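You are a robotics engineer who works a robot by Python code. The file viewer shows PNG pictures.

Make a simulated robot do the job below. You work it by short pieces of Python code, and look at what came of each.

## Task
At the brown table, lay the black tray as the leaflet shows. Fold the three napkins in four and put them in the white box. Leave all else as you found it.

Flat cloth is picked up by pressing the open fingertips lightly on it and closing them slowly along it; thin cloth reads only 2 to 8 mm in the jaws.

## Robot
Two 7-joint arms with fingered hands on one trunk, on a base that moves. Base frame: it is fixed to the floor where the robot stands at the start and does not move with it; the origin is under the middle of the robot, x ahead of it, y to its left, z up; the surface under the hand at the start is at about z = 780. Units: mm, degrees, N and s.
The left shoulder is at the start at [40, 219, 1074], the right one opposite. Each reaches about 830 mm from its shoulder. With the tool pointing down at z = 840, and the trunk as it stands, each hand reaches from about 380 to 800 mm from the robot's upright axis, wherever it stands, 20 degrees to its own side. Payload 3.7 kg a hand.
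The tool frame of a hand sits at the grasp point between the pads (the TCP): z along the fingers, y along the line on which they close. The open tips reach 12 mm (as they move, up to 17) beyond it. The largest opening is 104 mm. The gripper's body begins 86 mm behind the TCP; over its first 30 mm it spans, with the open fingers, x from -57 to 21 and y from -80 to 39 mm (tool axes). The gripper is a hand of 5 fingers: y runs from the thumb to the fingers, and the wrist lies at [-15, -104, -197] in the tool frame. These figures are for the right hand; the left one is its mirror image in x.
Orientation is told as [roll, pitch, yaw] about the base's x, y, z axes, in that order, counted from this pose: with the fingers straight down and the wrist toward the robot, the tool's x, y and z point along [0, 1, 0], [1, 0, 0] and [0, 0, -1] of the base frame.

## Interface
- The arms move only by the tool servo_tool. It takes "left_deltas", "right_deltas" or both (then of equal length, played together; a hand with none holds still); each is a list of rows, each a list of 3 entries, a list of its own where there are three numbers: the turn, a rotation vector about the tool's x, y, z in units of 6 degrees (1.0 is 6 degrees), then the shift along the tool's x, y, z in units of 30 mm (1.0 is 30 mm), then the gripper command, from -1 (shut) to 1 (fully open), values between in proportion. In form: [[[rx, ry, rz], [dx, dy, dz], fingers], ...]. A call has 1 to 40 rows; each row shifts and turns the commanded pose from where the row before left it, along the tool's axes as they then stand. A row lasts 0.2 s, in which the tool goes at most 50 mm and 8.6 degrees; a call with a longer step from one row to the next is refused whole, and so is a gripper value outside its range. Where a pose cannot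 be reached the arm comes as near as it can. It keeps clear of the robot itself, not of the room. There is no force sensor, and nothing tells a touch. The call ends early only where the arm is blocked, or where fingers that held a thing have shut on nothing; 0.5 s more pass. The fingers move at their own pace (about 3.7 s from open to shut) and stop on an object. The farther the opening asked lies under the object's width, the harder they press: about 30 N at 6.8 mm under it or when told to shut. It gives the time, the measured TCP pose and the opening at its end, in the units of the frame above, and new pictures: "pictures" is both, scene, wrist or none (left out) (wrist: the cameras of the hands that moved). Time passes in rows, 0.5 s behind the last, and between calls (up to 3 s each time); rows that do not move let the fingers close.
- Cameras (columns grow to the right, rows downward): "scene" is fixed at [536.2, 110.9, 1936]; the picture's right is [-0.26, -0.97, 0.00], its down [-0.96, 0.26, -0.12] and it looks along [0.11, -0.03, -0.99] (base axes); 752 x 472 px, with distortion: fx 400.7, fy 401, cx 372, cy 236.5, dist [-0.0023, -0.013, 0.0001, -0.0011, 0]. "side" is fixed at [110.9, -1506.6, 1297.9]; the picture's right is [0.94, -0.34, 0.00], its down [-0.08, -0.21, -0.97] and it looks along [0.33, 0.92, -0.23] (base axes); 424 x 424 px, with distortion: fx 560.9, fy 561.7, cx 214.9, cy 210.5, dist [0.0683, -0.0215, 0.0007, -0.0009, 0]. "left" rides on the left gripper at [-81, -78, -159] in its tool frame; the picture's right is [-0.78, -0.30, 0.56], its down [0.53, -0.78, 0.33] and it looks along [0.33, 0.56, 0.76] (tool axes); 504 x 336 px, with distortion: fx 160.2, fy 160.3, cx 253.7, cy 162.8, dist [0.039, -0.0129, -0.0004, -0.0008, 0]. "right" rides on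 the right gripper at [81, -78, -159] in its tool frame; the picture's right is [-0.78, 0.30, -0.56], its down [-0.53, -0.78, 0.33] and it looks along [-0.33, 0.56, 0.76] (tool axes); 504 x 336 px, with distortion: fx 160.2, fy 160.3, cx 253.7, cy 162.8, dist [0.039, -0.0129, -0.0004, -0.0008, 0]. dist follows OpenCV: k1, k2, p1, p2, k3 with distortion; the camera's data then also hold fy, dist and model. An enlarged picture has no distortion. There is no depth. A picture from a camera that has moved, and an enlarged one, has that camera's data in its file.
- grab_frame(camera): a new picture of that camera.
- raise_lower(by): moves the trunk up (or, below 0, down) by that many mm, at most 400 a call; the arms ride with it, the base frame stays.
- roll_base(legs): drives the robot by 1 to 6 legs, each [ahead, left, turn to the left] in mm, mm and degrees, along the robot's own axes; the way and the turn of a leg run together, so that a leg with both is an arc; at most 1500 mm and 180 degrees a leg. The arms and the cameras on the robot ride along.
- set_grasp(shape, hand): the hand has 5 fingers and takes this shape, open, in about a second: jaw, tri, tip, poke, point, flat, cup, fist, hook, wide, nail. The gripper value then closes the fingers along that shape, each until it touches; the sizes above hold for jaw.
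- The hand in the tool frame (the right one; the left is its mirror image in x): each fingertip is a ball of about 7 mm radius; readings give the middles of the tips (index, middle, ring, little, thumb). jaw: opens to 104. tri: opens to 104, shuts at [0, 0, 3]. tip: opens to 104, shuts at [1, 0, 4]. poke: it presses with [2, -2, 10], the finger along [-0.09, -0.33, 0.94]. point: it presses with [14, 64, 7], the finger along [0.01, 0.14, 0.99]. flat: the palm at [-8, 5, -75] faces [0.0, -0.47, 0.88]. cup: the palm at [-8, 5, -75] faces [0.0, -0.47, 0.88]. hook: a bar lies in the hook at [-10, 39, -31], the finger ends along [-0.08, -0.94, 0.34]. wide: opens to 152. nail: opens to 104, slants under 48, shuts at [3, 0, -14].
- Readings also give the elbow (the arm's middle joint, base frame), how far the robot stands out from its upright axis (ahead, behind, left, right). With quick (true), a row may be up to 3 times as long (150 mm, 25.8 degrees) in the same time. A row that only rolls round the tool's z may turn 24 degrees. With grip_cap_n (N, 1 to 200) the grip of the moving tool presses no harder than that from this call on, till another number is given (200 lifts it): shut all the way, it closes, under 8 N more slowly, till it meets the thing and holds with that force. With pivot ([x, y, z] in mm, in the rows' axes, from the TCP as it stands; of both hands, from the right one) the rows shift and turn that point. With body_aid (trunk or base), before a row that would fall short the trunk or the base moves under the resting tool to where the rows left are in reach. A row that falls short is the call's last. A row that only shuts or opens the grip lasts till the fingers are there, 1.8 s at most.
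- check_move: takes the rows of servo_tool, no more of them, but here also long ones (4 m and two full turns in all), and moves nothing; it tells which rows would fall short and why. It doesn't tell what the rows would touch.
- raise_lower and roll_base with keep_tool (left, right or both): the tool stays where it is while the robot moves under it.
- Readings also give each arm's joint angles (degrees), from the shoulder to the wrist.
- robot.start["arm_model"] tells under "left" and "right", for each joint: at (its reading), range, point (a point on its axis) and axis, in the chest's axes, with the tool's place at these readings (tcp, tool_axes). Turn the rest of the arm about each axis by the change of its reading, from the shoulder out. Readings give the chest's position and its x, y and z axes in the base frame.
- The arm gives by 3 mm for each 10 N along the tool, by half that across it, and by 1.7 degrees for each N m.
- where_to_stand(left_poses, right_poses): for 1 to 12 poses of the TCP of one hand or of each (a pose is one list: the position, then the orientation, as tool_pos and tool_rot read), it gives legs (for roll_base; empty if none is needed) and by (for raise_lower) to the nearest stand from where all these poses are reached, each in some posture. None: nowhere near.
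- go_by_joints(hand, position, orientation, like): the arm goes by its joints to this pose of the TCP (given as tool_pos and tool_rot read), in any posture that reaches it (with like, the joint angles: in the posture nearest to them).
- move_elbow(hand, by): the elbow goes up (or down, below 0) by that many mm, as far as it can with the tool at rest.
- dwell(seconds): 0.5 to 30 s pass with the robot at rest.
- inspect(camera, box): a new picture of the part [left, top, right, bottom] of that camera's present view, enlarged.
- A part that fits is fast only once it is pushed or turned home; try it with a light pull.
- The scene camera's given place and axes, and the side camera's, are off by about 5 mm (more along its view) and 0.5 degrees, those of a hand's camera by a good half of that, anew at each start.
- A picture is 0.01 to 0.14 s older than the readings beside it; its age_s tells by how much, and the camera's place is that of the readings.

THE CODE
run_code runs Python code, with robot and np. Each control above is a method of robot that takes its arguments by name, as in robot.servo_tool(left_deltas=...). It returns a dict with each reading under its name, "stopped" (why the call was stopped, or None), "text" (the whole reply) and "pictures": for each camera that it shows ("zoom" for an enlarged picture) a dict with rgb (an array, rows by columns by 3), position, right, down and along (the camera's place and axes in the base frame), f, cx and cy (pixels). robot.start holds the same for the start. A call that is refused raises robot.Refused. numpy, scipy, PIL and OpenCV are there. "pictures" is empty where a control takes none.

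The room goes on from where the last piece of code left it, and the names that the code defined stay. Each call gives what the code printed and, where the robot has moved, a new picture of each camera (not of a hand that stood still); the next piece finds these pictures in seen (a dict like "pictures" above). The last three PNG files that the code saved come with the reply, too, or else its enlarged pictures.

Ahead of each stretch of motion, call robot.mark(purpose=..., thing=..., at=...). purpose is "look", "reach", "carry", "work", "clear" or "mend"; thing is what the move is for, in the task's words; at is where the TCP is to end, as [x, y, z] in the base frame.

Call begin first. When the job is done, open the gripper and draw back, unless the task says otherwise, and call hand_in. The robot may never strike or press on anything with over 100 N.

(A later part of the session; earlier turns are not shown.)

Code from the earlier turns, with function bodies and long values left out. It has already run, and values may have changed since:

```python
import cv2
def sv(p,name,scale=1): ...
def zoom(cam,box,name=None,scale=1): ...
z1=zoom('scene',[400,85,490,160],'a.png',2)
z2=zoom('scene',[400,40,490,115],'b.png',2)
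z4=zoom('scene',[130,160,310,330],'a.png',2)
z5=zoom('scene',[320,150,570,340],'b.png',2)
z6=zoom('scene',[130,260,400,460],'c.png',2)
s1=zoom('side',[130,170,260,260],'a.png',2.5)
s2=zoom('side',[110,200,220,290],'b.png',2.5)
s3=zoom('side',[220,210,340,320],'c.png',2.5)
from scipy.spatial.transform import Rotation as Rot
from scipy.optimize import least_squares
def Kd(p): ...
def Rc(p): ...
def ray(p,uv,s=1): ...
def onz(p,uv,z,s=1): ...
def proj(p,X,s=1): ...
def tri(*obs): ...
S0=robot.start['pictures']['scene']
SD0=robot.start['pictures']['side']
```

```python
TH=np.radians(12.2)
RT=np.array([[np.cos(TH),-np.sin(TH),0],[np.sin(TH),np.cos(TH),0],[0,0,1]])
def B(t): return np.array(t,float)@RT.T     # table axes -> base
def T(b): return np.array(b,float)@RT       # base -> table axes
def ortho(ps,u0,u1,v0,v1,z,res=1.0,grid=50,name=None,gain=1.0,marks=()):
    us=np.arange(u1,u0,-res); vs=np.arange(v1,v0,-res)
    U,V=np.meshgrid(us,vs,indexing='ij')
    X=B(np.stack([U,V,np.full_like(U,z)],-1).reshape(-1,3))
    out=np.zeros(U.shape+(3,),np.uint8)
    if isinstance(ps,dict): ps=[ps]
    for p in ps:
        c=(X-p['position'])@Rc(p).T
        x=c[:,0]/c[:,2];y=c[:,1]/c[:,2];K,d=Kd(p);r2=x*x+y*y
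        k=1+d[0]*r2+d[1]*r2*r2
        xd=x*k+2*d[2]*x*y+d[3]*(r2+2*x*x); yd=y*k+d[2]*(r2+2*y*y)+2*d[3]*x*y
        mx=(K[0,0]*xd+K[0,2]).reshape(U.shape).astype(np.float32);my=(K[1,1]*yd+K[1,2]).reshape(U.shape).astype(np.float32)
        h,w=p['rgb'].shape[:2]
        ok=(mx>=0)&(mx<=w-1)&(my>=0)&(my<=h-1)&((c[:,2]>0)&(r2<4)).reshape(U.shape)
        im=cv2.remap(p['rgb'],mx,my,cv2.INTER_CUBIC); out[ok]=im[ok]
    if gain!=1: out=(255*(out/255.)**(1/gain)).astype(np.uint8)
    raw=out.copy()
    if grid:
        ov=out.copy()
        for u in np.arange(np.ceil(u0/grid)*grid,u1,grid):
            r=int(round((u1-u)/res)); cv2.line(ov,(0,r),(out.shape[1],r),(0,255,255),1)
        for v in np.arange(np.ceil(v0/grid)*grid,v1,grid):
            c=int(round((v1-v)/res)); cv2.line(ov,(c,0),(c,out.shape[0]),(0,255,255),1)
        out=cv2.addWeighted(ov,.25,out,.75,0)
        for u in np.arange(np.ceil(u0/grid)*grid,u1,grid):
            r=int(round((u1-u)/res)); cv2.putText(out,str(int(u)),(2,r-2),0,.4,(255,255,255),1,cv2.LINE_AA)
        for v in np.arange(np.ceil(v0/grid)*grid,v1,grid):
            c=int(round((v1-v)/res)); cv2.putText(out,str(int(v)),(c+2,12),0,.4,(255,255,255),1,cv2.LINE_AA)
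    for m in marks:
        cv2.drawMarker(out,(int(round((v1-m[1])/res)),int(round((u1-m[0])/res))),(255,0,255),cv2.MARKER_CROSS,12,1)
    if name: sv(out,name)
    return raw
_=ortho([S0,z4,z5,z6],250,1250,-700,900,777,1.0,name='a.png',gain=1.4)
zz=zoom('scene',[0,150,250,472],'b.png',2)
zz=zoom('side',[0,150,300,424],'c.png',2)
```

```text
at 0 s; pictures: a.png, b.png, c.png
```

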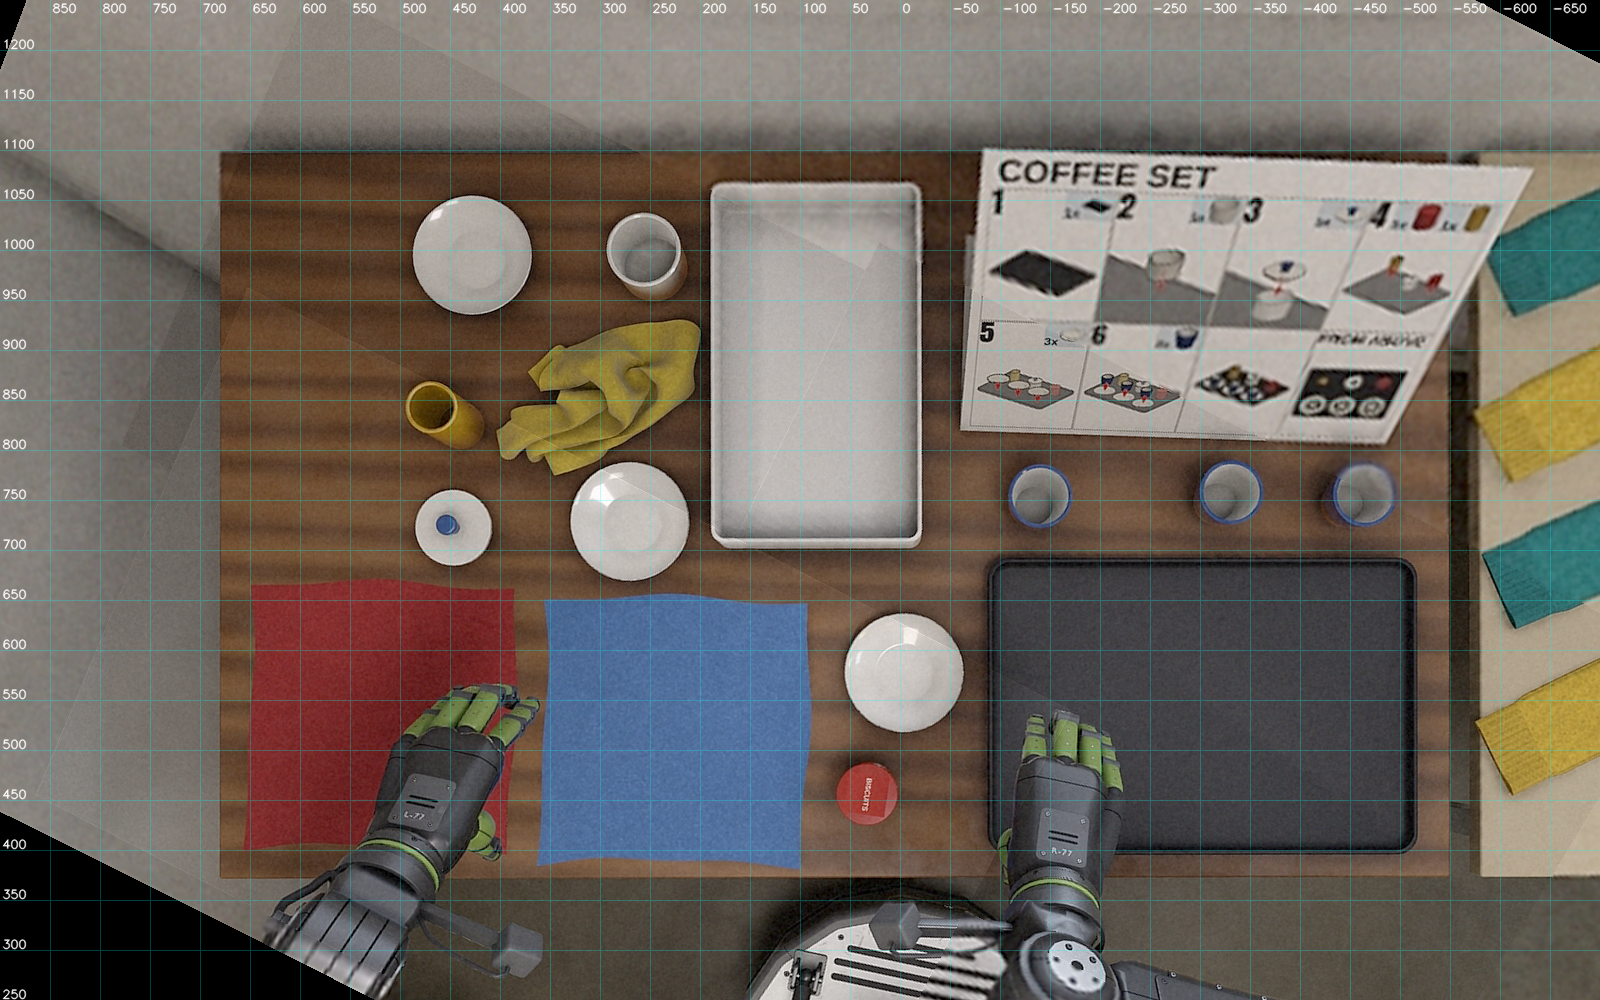

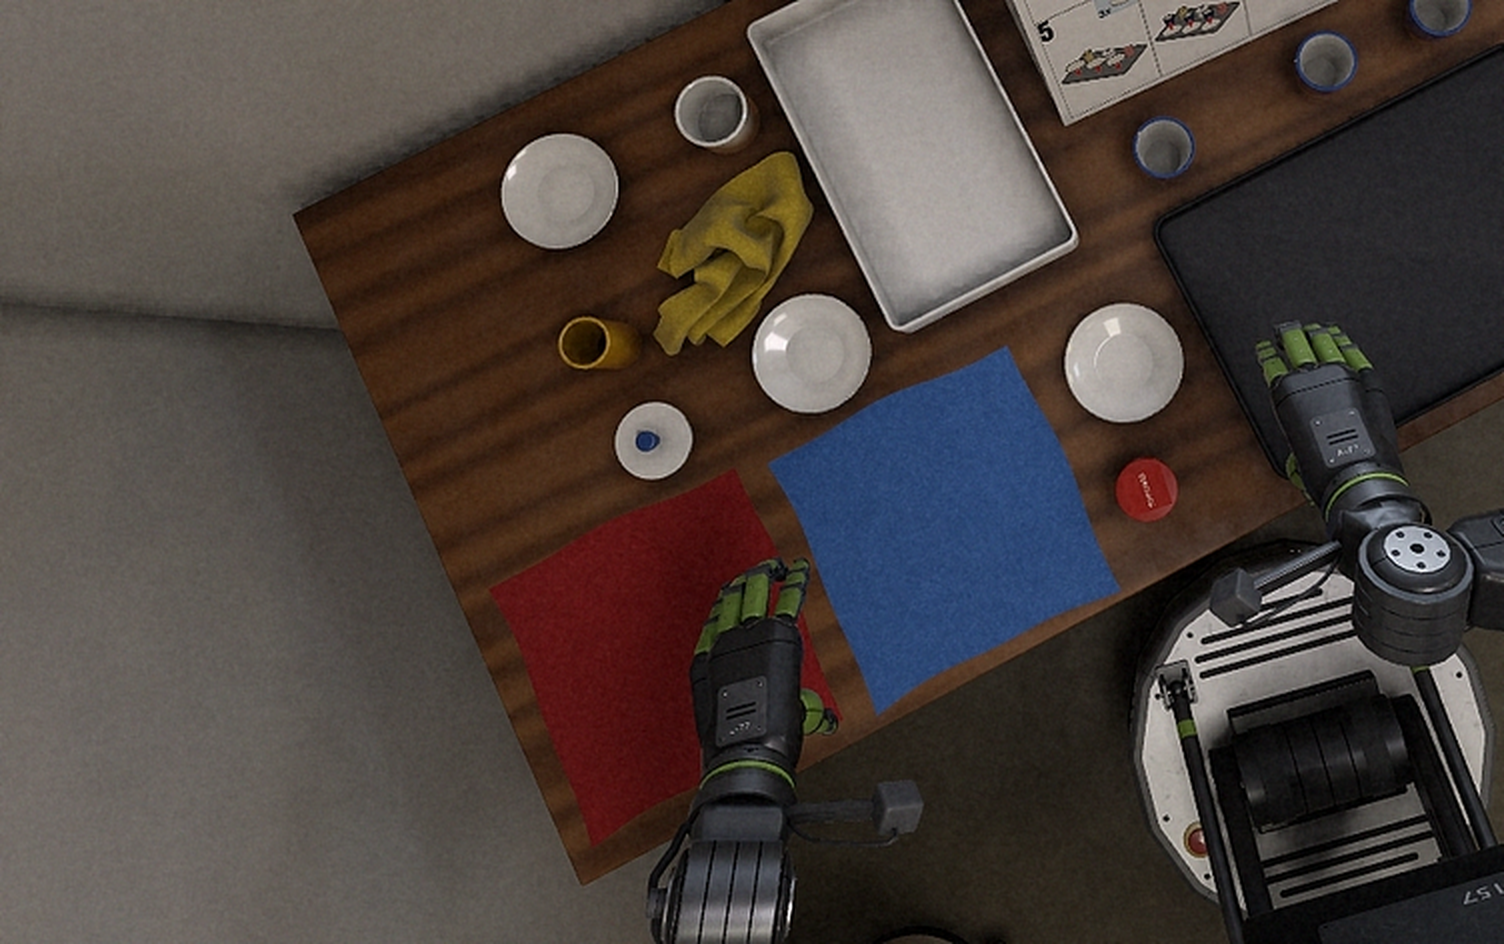

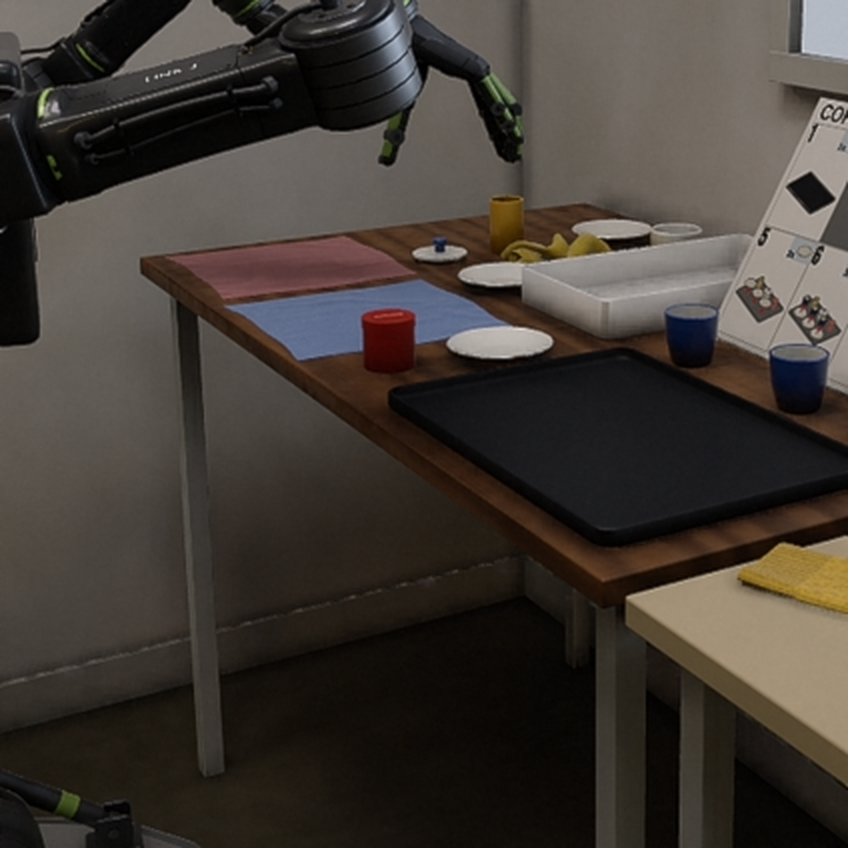

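```python
print('corner floor',T(onz(zz,(526,598),0,2)))
print('leftwall floor',T(onz(zz,(0,730),0,2)), T(onz(zz,(300,650),0,2)))
print('leg',T(onz(zz,(212,776),0,2)),T(onz(zz,(577,667),0,2)))
v=ray(S0,(0,257)); v2=ray(S0,(95,265)); 
# wall corner is vertical: plane through scene camera
print(T(S0['position']),T(v)*1000,T(v2)*1000)
zq=zoom('scene',[230,400,420,472],'a.png',2)
# leaflet 'from above' rectification
src=np.float32([[668,328],[1085,143],[1092,608],[712,782]])/2
W,H=700,1000
Hm=cv2.getPerspectiveTransform(src,np.float32([[0,0],[W,0],[W,H],[0,H]]))
sv(cv2.warpPerspective(z1['rgb'],Hm,(W,H),flags=cv2.INTER_CUBIC),'b.png')
sv(robot.start['pictures']['left'],'c.png',3)
```

```text
corner floor [1095.1  876.7    0. ]
leftwall floor [178.6 904.    0. ] [669.8 905.6   0. ]
leg [415.4 604.4   0. ] [1040.7  604.1    0. ]
[ 547.5   -4.9 1936. ] [ 355.4  585.5 -728.6] [ 294.1  487.9 -821.8]
at 0 s; pictures: a.png, b.png, c.png
```

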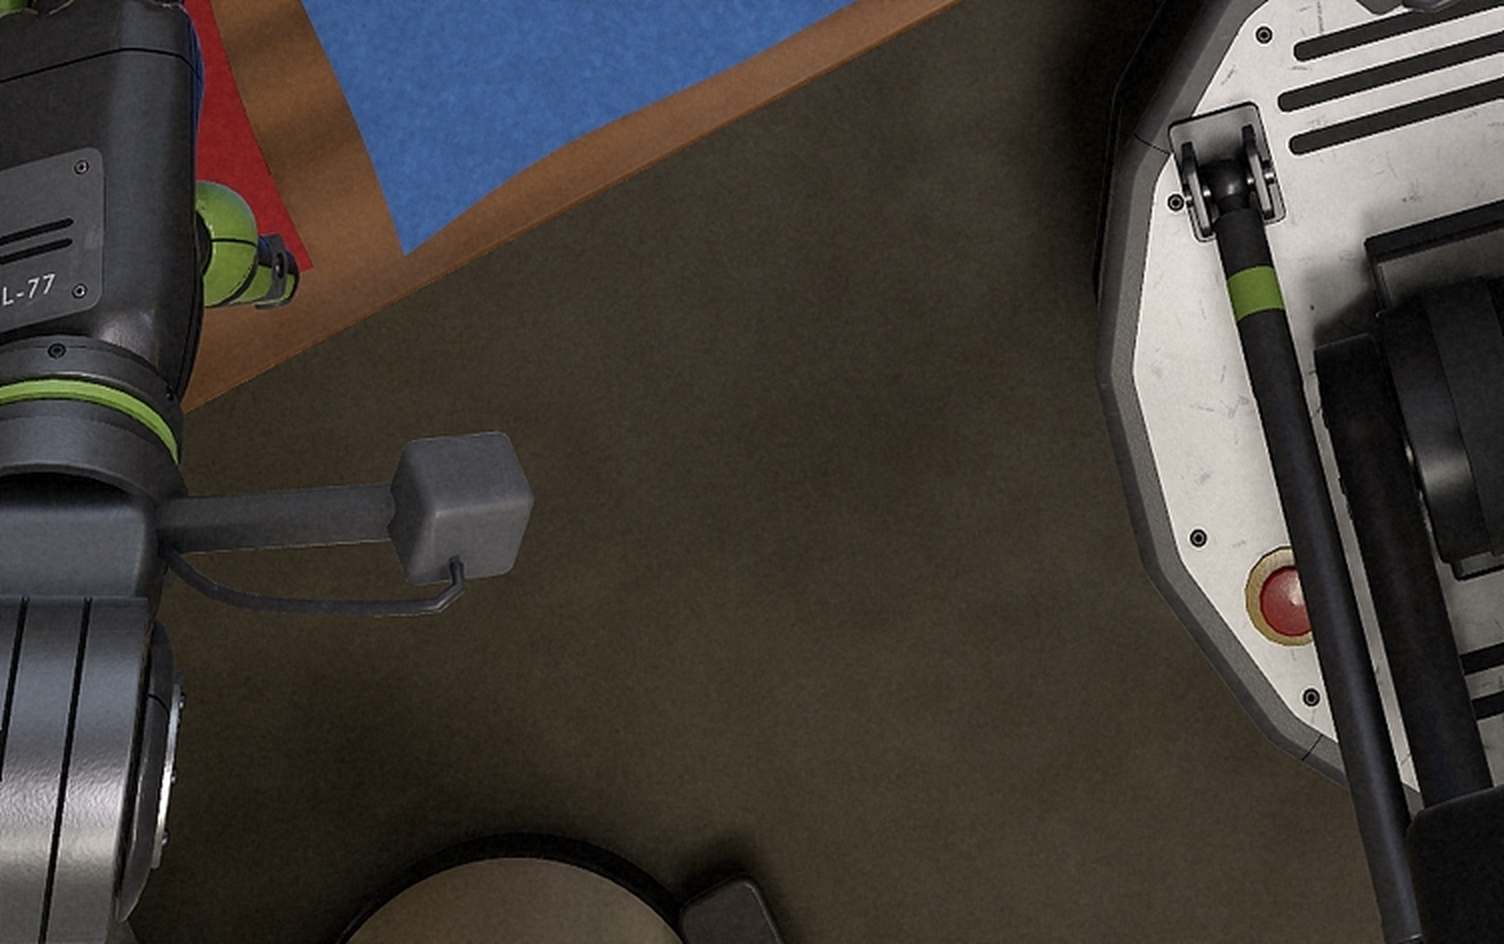

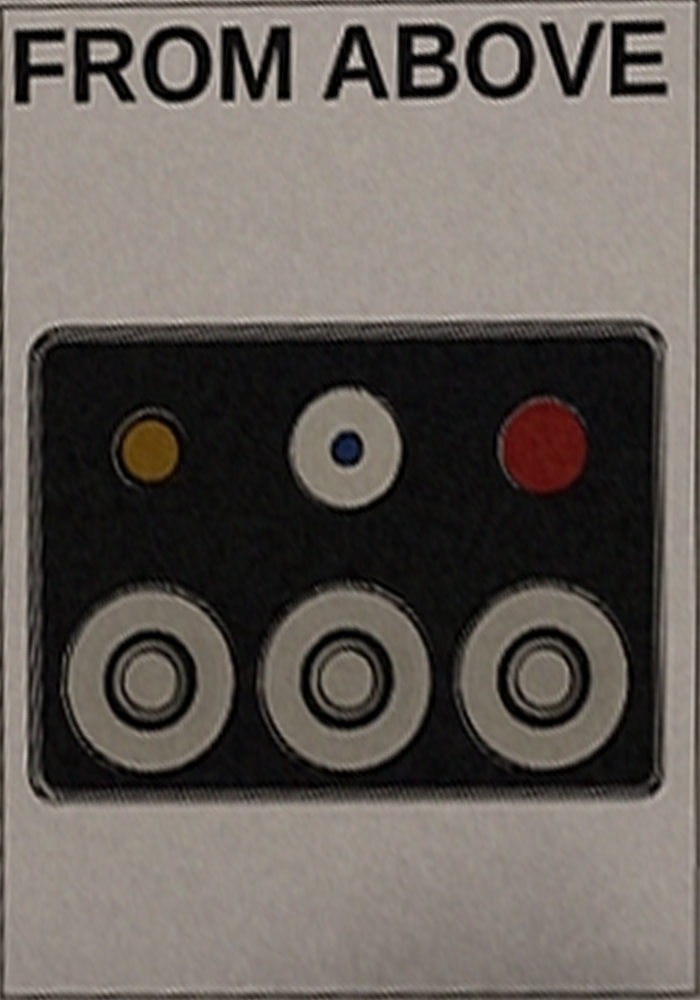

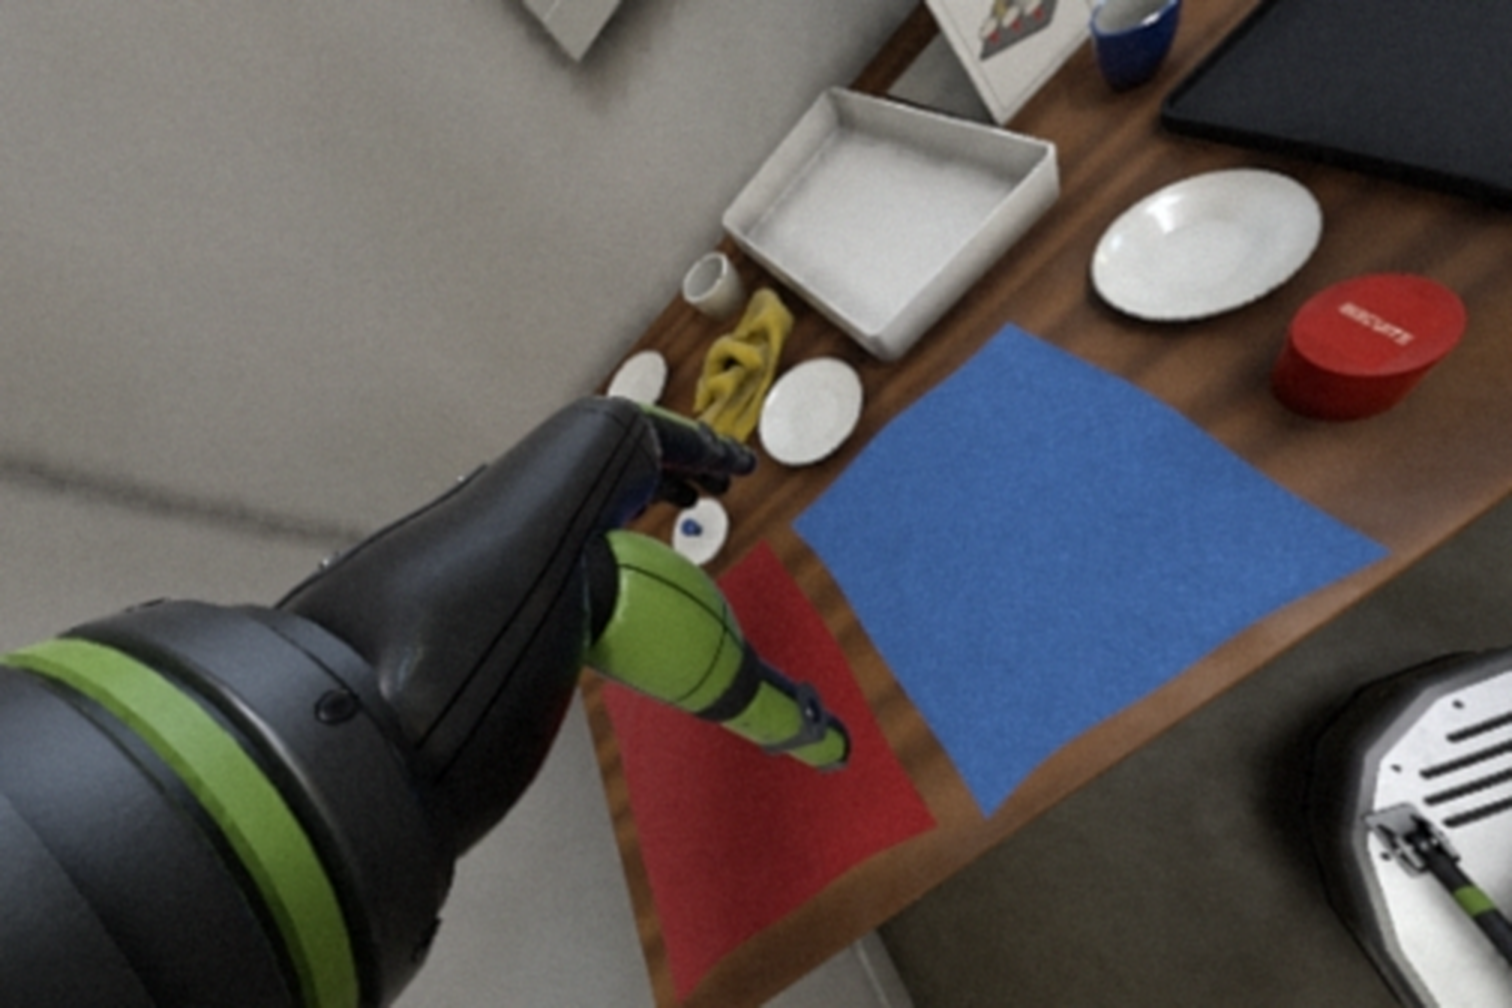

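```python
for z in (0,250,400): print(z,T(onz(zq,[(345,940),(520,858),(690,940)],z,2)).tolist())
print('bin foot',T(onz(zq,[(340,925),(520,835),(680,895)],20,2)))
print('pedal',T(onz(zq,[(745,878),(785,940),(680,905)],30,2)))
print('base outline',onz(S0,[(371,395),(374,375),(385,355),(400,342),(494,385),(490,365),(380,440),(395,455)],200))
L0=robot.start['pictures']['left'];R0=robot.start['pictures']['right']
zl1=zoom('left',[250,90,480,290],'a.png',3)
zr1=zoom('right',[0,40,230,260],'b.png',3)
```

```text
0 [[-49.93013060417714, 804.2681644192304, 0.0], [-55.99404450983026, 695.5407984710553, 2.2737367544323206e-13], [-140.4492438686318, 628.0788722832732, 0.0]]
250 [[27.22075434511063, 699.7762871462085, 250.0], [21.93988717314207, 605.0891285777049, 250.0], [-51.60942383870677, 546.3387114534277, 250.0]]
400 [[73.51128531468328, 637.0811607823954, 400.0], [68.70024618292543, 550.8181266416946, 400.0], [1.6944681792481293, 497.29461495552033, 400.0]]
bin foot [[ -35.2  795.    20. ]
 [ -38.7  682.9   20. ]
 [-109.2  616.    20. ]]
pedal [[-114.5  576.    30. ]
 [-154.3  570.5   30. ]
 [-110.5  615.1   30. ]]
base outline [[  93.8  233.4  200. ]
 [ 168.5  200.4  200. ]
 [ 235.3  134.5  200. ]
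 [ 270.5   59.2  200. ]
 [  -1.3 -274.4  200. ]
 [  80.9 -281.8  200. ]
 [ -88.5  243.6  200. ]
 [-161.2  199.3  200. ]]
at 0 s; pictures: a.png, b.png
```

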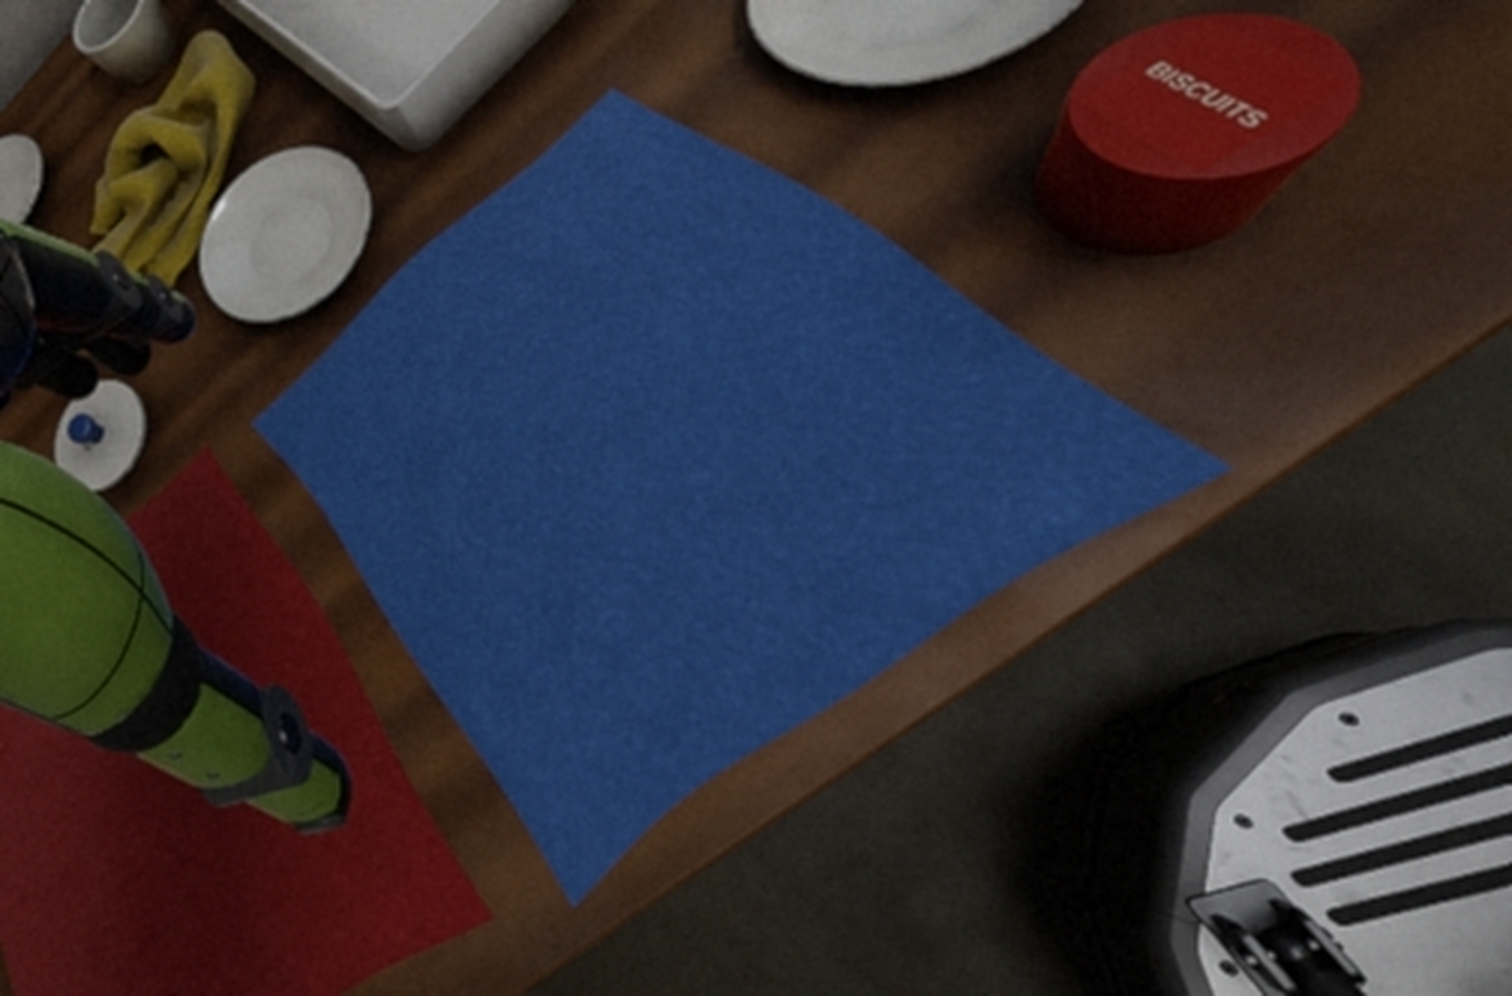

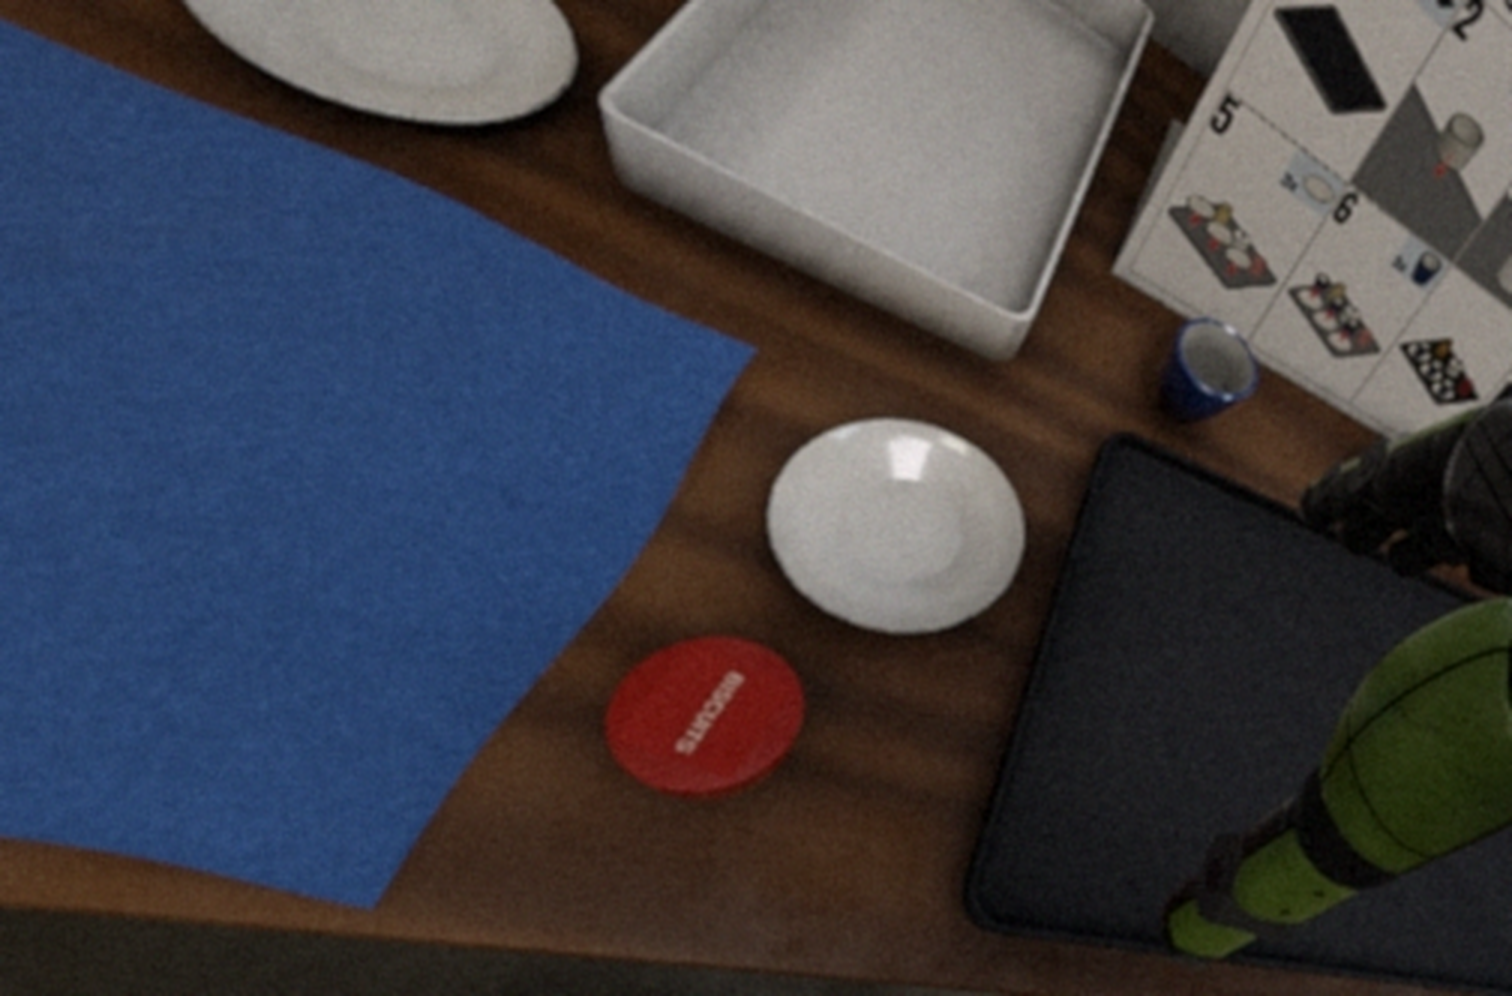

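```python
obs={
 'bFR':[('S',z6,(1042,42),2),('L',zl1,(612,87),3),('R',zr1,(758,349),3)],
 'bNR':[('S',z6,(1227,440),2),('L',zl1,(1233,467),3),('R',zr1,(375,909),3),('D',zz,(299,359),2)],
 'bNL':[('S',z6,(831,646),2),('L',zl1,(575,908),3)],
 'bFL':[('S',z6,(652,236),2),('L',zl1,(251,424),3),('D',s2,(386,322),2.5)],
 'rFR':[('S',z6,(598,241),2),('L',zl1,(208,446),3),('D',s2,(376,303),2.5)],
 'rNR':[('S',z6,(775,653),2),('L',zl1,(493,916),3)],
 'rFL':[('S',z6,(198,440),2),('D',s2,(128,177),2.5)],
 'tFL':[('S',S0,(79,223),1),('D',s2,(942,65),2.5)],
 'tNL':[('S',z6,(349,921),2),('D',zz,(140,258),2)],
 'tNR':[('S',z5,(1349,504),2),('D',zz,(603,583),2)],
 'knob':[('S',z4,(645,789),2),('D',s2,(449,187),2.5),('L',zl1,(83,428),3)],
 'tin':[('S',z6,(1269,279),2),('D',s2,(275,446),2.5),('L',zl1,(1207,94),3),('R',zr1,(709,713),3)],
 'sc1':[('S',z6,(1232,70),2),('D',s2,(653,536),2.5)],
 'yel':[('S',z4,(526,599),2),('D',s2,(674,50),2.5)],
 'cup1':[('S',z5,(432,250),2),('D',s3,(222,262),2.5),('R',zr1,(1216,361),3)],
 'cup2':[('S',z5,(712,101),2),('D',s3,(557,391),2.5)],
 'bowl':[('S',z4,(772,154),2),('D',s1,(895,458),2.5)],
 'sc3':[('S',z4,(480,307),2),('D',s1,(711,456),2.5)],
}
for k,o in obs.items(): print(k,[ (c,T(onz(p,uv,778,s))[:2]) for c,p,uv,s in o] if k[0] in 'br' and k!='bowl' else '')
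def adj(p,x):
    q=dict(p); Rm=Rot.from_rotvec(np.radians(x[3:6])).as_matrix()
    q['position']=np.array(p['position'])+x[:3]
    for a in ('right','down','along'): q[a]=Rm@p[a]
    return q
names=list(obs); cams='SDLR'; sig={'S':[4,4,6,.4,.4,.4],'D':[4,6,4,.4,.4,.4],'L':[3.5,3.5,3.5,.35,.35,.35],'R':[3.5,3.5,3.5,.35,.35,.35]}
X0=np.array([tri(*[(p,uv,s) for c,p,uv,s in obs[k]])[0] for k in names])
flat=[i for i,k in enumerate(names) if k in('bFR','bNR','bNL','bFL','rFR','rNR','rFL')]; tab=[i for i,k in enumerate(names) if k in('tFL','tNL','tNR')]
def res(x):
    cx=x[:24].reshape(4,6); zt=x[24]; X=x[25:].reshape(-1,3); r=[]
    for i,c in enumerate(cams): r+=list(cx[i]/sig[c])
    for i,k in enumerate(names):
        for c,p,uv,s in obs[k]:
            r+=list((proj(adj(p,cx[cams.index(c)]),X[i],s)-uv)/2.0)
    r+=list((X[flat,2]-zt-1)/.7)+list((X[tab,2]-zt)/1.)
    return np.array(r)
sol=least_squares(res,np.r_[np.zeros(24),778,X0.ravel()])
np.set_printoptions(precision=2); print(sol.x[:24].reshape(4,6),sol.x[24],sol.cost); np.set_printoptions(precision=1)
for k,X in zip(names,sol.x[25:].reshape(-1,3)): print(k,T(X))
CS=sol.x[:6].copy(); CD=sol.x[6:12].copy()
```

```text
bFR [('S', array([646.4,  92.4])), ('L', array([658.5,  81.7])), ('R', array([653.7,  87. ]))]
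bNR [('S', array([382.3,  99.7])), ('L', array([387.9,  89.6])), ('R', array([388.6,  94.7])), ('D', array([389.2,  99.9]))]
bNL [('S', array([383.8, 362.5])), ('L', array([390.5, 355.2]))]
bFL [('S', array([649.4, 355.6])), ('L', array([660.3, 349.2])), ('D', array([653.7, 346.5]))]
rFR [('S', array([661.7, 386. ])), ('L', array([670.2, 379.6])), ('D', array([663.2, 375.6]))]
rNR [('S', array([395.4, 393.8])), ('L', array([403.2, 385.8]))]
rFL [('S', array([664.5, 648.9])), ('D', array([667.8, 632.3]))]
tFL 
tNL 
tNR 
knob 
tin 
sc1 
yel 
cup1 
cup2 
bowl 
sc3 
[[ 0.91  0.66 -3.52 -0.2  -0.22 -0.15]
 [ 0.49 -1.26  1.72  0.06 -0.1   0.03]
 [ 0.22 -0.01 -3.22  0.34  0.13 -0.08]
 [-1.3  -0.07  3.1  -0.01 -0.06  0.05]] 780.4432634079916 8.556583241262123
bFR [652.   87.2 781.6]
bNR [387.9  94.8 781.5]
bNL [390.7 355.8 781.4]
bFL [655.3 348.8 781.7]
rFR [666.  379.1 781.5]
rNR [403.  386.3 781.5]
rFL [670.7 638.6 781.4]
tFL [1097.9  666.1  780.1]
tNL [381.  669.8 780.3]
tNR [ 377.9 -549.7  779.9]
knob [725.  434.5 809.8]
tin [465.1  27.2 837.2]
sc1 [581.3  -7.9 798.1]
yel [826.8 430.  856.6]
cup1 [ 746.1 -136.7  839.9]
cup2 [ 749.6 -317.2  839.8]
bowl [982.8 238.1 830.5]
sc3 [991.3 413.7 797.2]
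at 0 s; pictures: none, as the robot has not moved
```

```python
def zoom(cam,box,name=None,scale=1):
    z=robot.inspect(camera=cam,box=[float(b) for b in box])['pictures']['zoom']
    if cam=='scene': z=adj(z,CS)
    if cam=='side': z=adj(z,CD)
    if name: sv(z,name,scale)
    return z
zb=zoom('scene',[350,320,540,472],'a.png',2)
zc=zoom('side',[0,40,200,424],'b.png',2.5)
for uv in [(0,100),(12,70),(15,160),(15,245),(0,300),(0,410),(45,415),(85,423)]:
    v=ray(SD0,uv);o=SD0['position']
    print(uv,[ (o+v*(y-o[1])/v[1]).round().tolist() for y in (-150,0)])
```

```text
(0, 100) [[95.0, -150.0, 1251.0], [93.0, 0.0, 1246.0]]
(12, 70) [[125.0, -150.0, 1315.0], [126.0, 0.0, 1317.0]]
(15, 160) [[115.0, -150.0, 1118.0], [115.0, 0.0, 1098.0]]
(15, 245) [[99.0, -150.0, 918.0], [98.0, 0.0, 876.0]]
(0, 300) [[57.0, -150.0, 788.0], [51.0, 0.0, 731.0]]
(0, 410) [[37.0, -150.0, 505.0], [29.0, 0.0, 417.0]]
(45, 415) [[140.0, -150.0, 467.0], [143.0, 0.0, 375.0]]
(85, 423) [[237.0, -150.0, 422.0], [251.0, 0.0, 325.0]]
at 0 s; pictures: a.png, b.png
```

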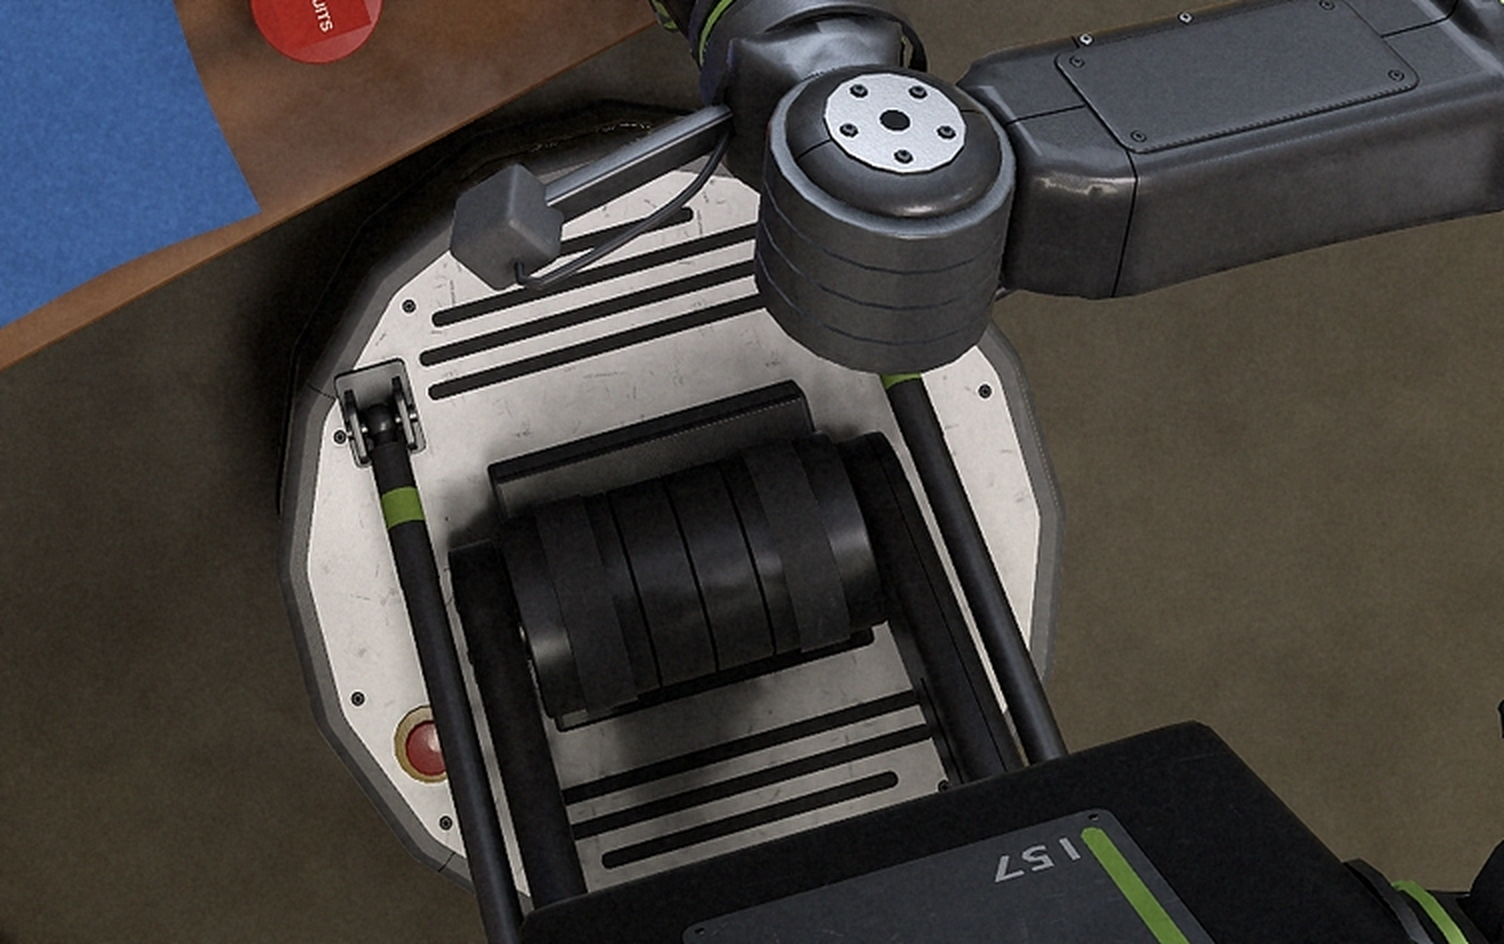

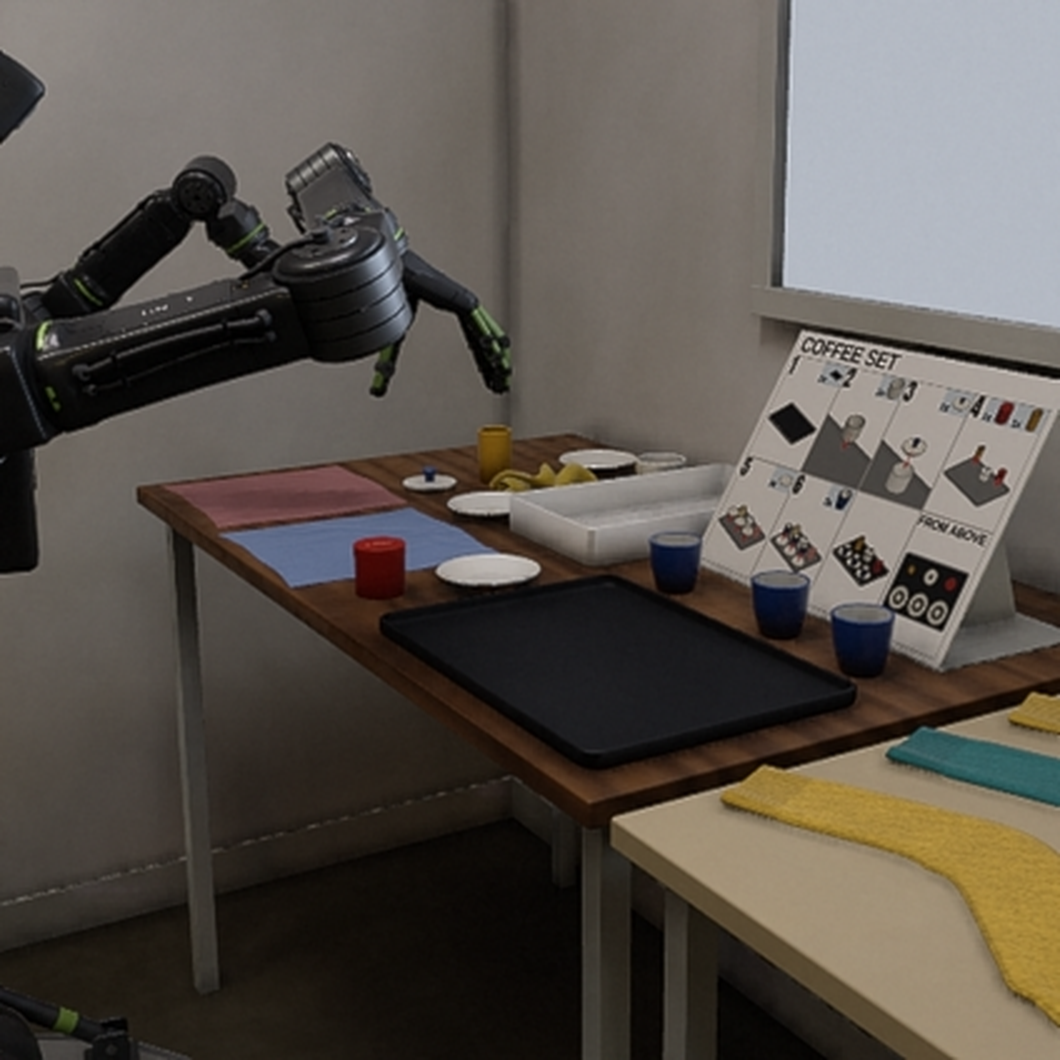

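```python
AM=robot.start['arm_model']
R0m=np.array([[0,1,0],[1,0,0],[0,0,-1.]]).T
def Rrpy(rpy): return Rot.from_euler('xyz',rpy,degrees=True).as_matrix()@R0m
def rpyR(R): return Rot.from_matrix(R@R0m.T).as_euler('xyz',degrees=True)
def rodr(a,t):
    K=np.array([[0,-a[2],a[1]],[a[2],0,-a[0]],[-a[1],a[0],0]]); return np.eye(3)+np.sin(t)*K+(1-np.cos(t))*K@K
def fk(h,q):
    m=AM[h]; R=np.eye(3); t=np.zeros(3); P=[];A=[]
    for i in range(7):
        a=np.array(m['axis'][i]);a=a/np.linalg.norm(a);p=np.array(m['point'][i])
        P.append(R@p+t);A.append(R@a)
        Ri=rodr(a,np.radians(q[i]-m['at'][i])); t=R@(p-Ri@p)+t; R=R@Ri
    return R@np.array(m['tcp'])+t, R@np.array(m['tool_axes']).T, np.array(P),np.array(A)
def ik(h,p,R,q0,n=60,elb=None):
    m=AM[h];rg=np.array(m['range']);lo=rg[:,0]+3;hi=rg[:,1]-3;q=np.clip(np.array(q0,float),lo,hi)
    for it in range(n):
        x,Rt,P,A=fk(h,q); e=np.r_[p-x,200*Rot.from_matrix(R@Rt.T).as_rotvec()]
        if np.linalg.norm(e)<.3: break
        J=np.r_[np.cross(A,x-P).T,200*A.T]
        free=np.ones(7,bool)
        for _ in range(3):
            Jf=J*free; dq=Jf.T@np.linalg.solve(Jf@Jf.T+100*np.eye(6),e)
            bad=((q<=lo)&(dq<0))|((q>=hi)&(dq>0))
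            if not bad.any(): break
            free&=~bad
        dq=np.degrees(dq); dq*=min(1,15/max(1e-6,abs(dq).max())); q=np.clip(q+dq,lo,hi)
    return q,np.linalg.norm(e),P
for h in ('left','right'):
    x,R,P,A=fk(h,AM[h]['at']); print(h,x,rpyR(R)); print(((P-x)@R).round())
    print(np.linalg.norm(P[3]-P[1]),np.linalg.norm(P[5]-P[3]))
x,R,P,A=fk('left',[0]*7); print(x,P,A*10,R)
r=robot.check_move(left_deltas=[[[0,0,2],[0,3,0],1]]); print(r['text']); print(r.keys())
```

```text
left [414.  401.3 -57.6] [ 0.1 -0.6  0. ]
[[-252. -375.  -63.]
 [-184. -375.  -63.]
 [ -91. -360.  -46.]
 [ 124. -310.  -18.]
 [ 101. -237.  -77.]
 [  15. -104. -197.]
 [  15.  -71. -153.]]
317.84305875699096 293.49558770107603
right [483.7  -6.9 -44.3] [-0.1 -0.  -0.3]
[[-148. -444.  -45.]
 [-217. -444.  -45.]
 [-246. -356.  -68.]
 [-297. -147. -127.]
 [-209. -121. -153.]
 [ -15. -104. -197.]
 [ -15.  -71. -153.]]
317.79787601555796 293.5536237214591
[   4.4  203.8 -829.5] [[  38.6  148.7    0.9]
 [  38.6  217.2    1. ]
 [  38.7  217.4  -94.1]
 [  59.   217.8 -316.2]
 [  39.1  218.  -409.9]
 [  39.5  218.4 -609. ]
 [  39.6  218.4 -664.1]] [[  0. -10.  -0.]
 [ 10.  -0.   0.]
 [ -0.  -0.  10.]
 [ -0. -10.  -0.]
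 [ -0.  -0.  10.]
 [ -0. -10.  -0.]
 [ -0.  -0.  10.]] [[ 0.   0.8 -0.6]
 [ 1.   0.   0. ]
 [ 0.  -0.6 -0.8]]
every row is in reach
left fingertips at the last pose, as now bent (base frame): [[561.0, 386.0, 1012.0], [566.0, 402.0, 1011.0], [570.0, 419.0, 1015.0], [570.0, 434.0, 1034.0], [448.0, 416.0, 1012.0]]
dict_keys(['stopped', 'text', 'every row is in reach', 'left fingertips at the last pose, as now bent (base frame)', 'pictures'])
at 0 s; pictures: scene, side
```

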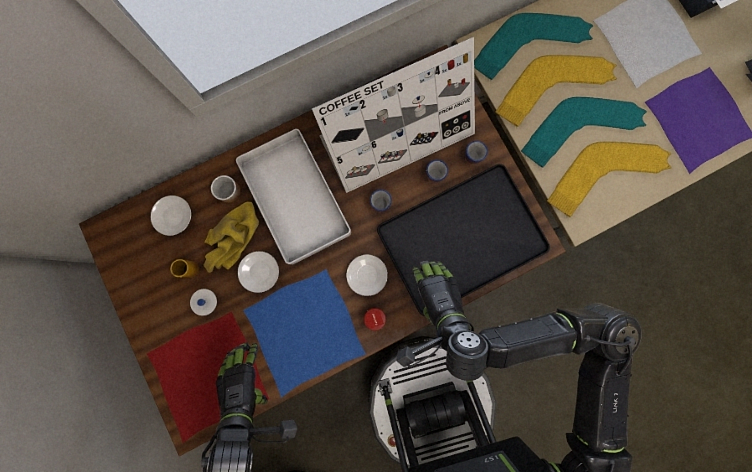

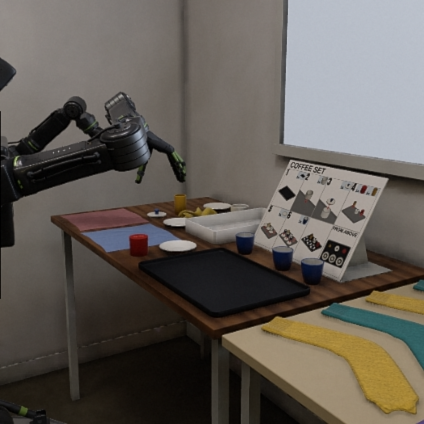

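```python
from scipy.ndimage import map_coordinates, gaussian_filter
def scz(c,half=90,cam='scene',name=None,scale=1):
    p=adj(S0,CS) if cam=='scene' else adj(SD0,CD)
    uv=proj(p,B(c)); d=np.dot(B(c)-p['position'],p['along']); k=half*p['f']/d
    W,H=(752,472) if cam=='scene' else (424,424)
    return zoom(cam,[max(0,uv[0]-k),max(0,uv[1]-k),min(W,uv[0]+k),min(H,uv[1]+k)],name,scale)
def circfit(p,c,r,w=6,sign=-1,ch=None,show=None):
    im=p['rgb'].astype(float); g=im.mean(2) if ch is None else im@np.array(ch,float); g=gaussian_filter(g,1)
    c=np.array(c,float)
    for it in range(3):
        pts=[]
        for a in np.linspace(0,2*np.pi,72,endpoint=False):
            rr=np.linspace(r-w,r+w,61); X=c+np.c_[rr*np.cos(a),rr*np.sin(a),0*rr]
            uv=proj(p,B(X)); val=map_coordinates(g,[uv[:,1],uv[:,0]],order=1,mode='nearest'); d=sign*np.gradient(val)
            pts.append(X[np.argmax(d)][:2])
        pts=np.array(pts)
        s=least_squares(lambda x:np.linalg.norm(pts-x[:2],axis=1)-x[2],[c[0],c[1],r],loss='cauchy',f_scale=.5)
        c[:2]=s.x[:2]; r=s.x[2]; w=max(2,w*.6)
    if show is not None:
        a=np.linspace(0,2*np.pi,36); o=p['rgb'].copy()
        for q in proj(p,B(c+np.c_[r*np.cos(a),r*np.sin(a),0*a])): cv2.circle(o,(int(round(q[0])),int(round(q[1]))),1,(0,255,0),-1)
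        show.append(o)
    return c,round(2*r,1),round(float(np.median(abs(s.fun))),2)
OBJ={};sh=[]
for k,c,r,ch in [('bowl',(983,238,830),35,None),('lid',(725,434,790),37,None),('knob',(725,434,808),9,[-1,0,1]),('holder',(827,430,856),23,[1,1,-2]),('tin',(465,27,837),29,[1,-1,0]),('sA',(581,-8,798),58,None),('sB',(731,260,798),58,None),('sC',(991,414,798),58,None),('c1',(746,-137,840),29,[-1,0,1]),('c2',(750,-317,840),29,[-1,0,1]),('c3',(748,-443,840),29,[-1,0,1])]:
    p=scz(c,90); o=circfit(p,c,r,5,ch=ch,show=sh); OBJ[k]=o; print(k,o)
sh=[s[:,140:612] for s in sh]+[np.zeros((472,472,3),np.uint8)]
sv(np.vstack([np.hstack(sh[i:i+4]) for i in (0,4,8)]),'a.png')
pt=zoom('scene',[360,150,570,335]); _=ortho(pt,370,730,-560,-50,798,.4,grid=20,name='b.png',gain=2.0)
```

```text
bowl (array([983.4, 238.8, 830. ]), np.float64(70.3), 0.06)
lid (array([725.2, 434.9, 790. ]), np.float64(74.9), 0.2)
knob (array([725.2, 435. , 808. ]), np.float64(19.5), 0.07)
holder (array([826.9, 429.8, 856. ]), np.float64(48.2), 0.08)
tin (array([465.1,  27.1, 837. ]), np.float64(58.1), 0.07)
sA (array([581.3,  -8. , 798. ]), np.float64(116.3), 0.06)
sB (array([730.1, 259.6, 798. ]), np.float64(116.0), 0.07)
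sC (array([991.3, 413.3, 798. ]), np.float64(116.1), 0.08)
c1 (array([ 746.6, -137. ,  840. ]), np.float64(60.1), 0.06)
c2 (array([ 749.7, -317.6,  840. ]), np.float64(60.1), 0.05)
c3 (array([ 747.2, -443.8,  840. ]), np.float64(60.1), 0.06)
at 0 s; pictures: a.png, b.png
```

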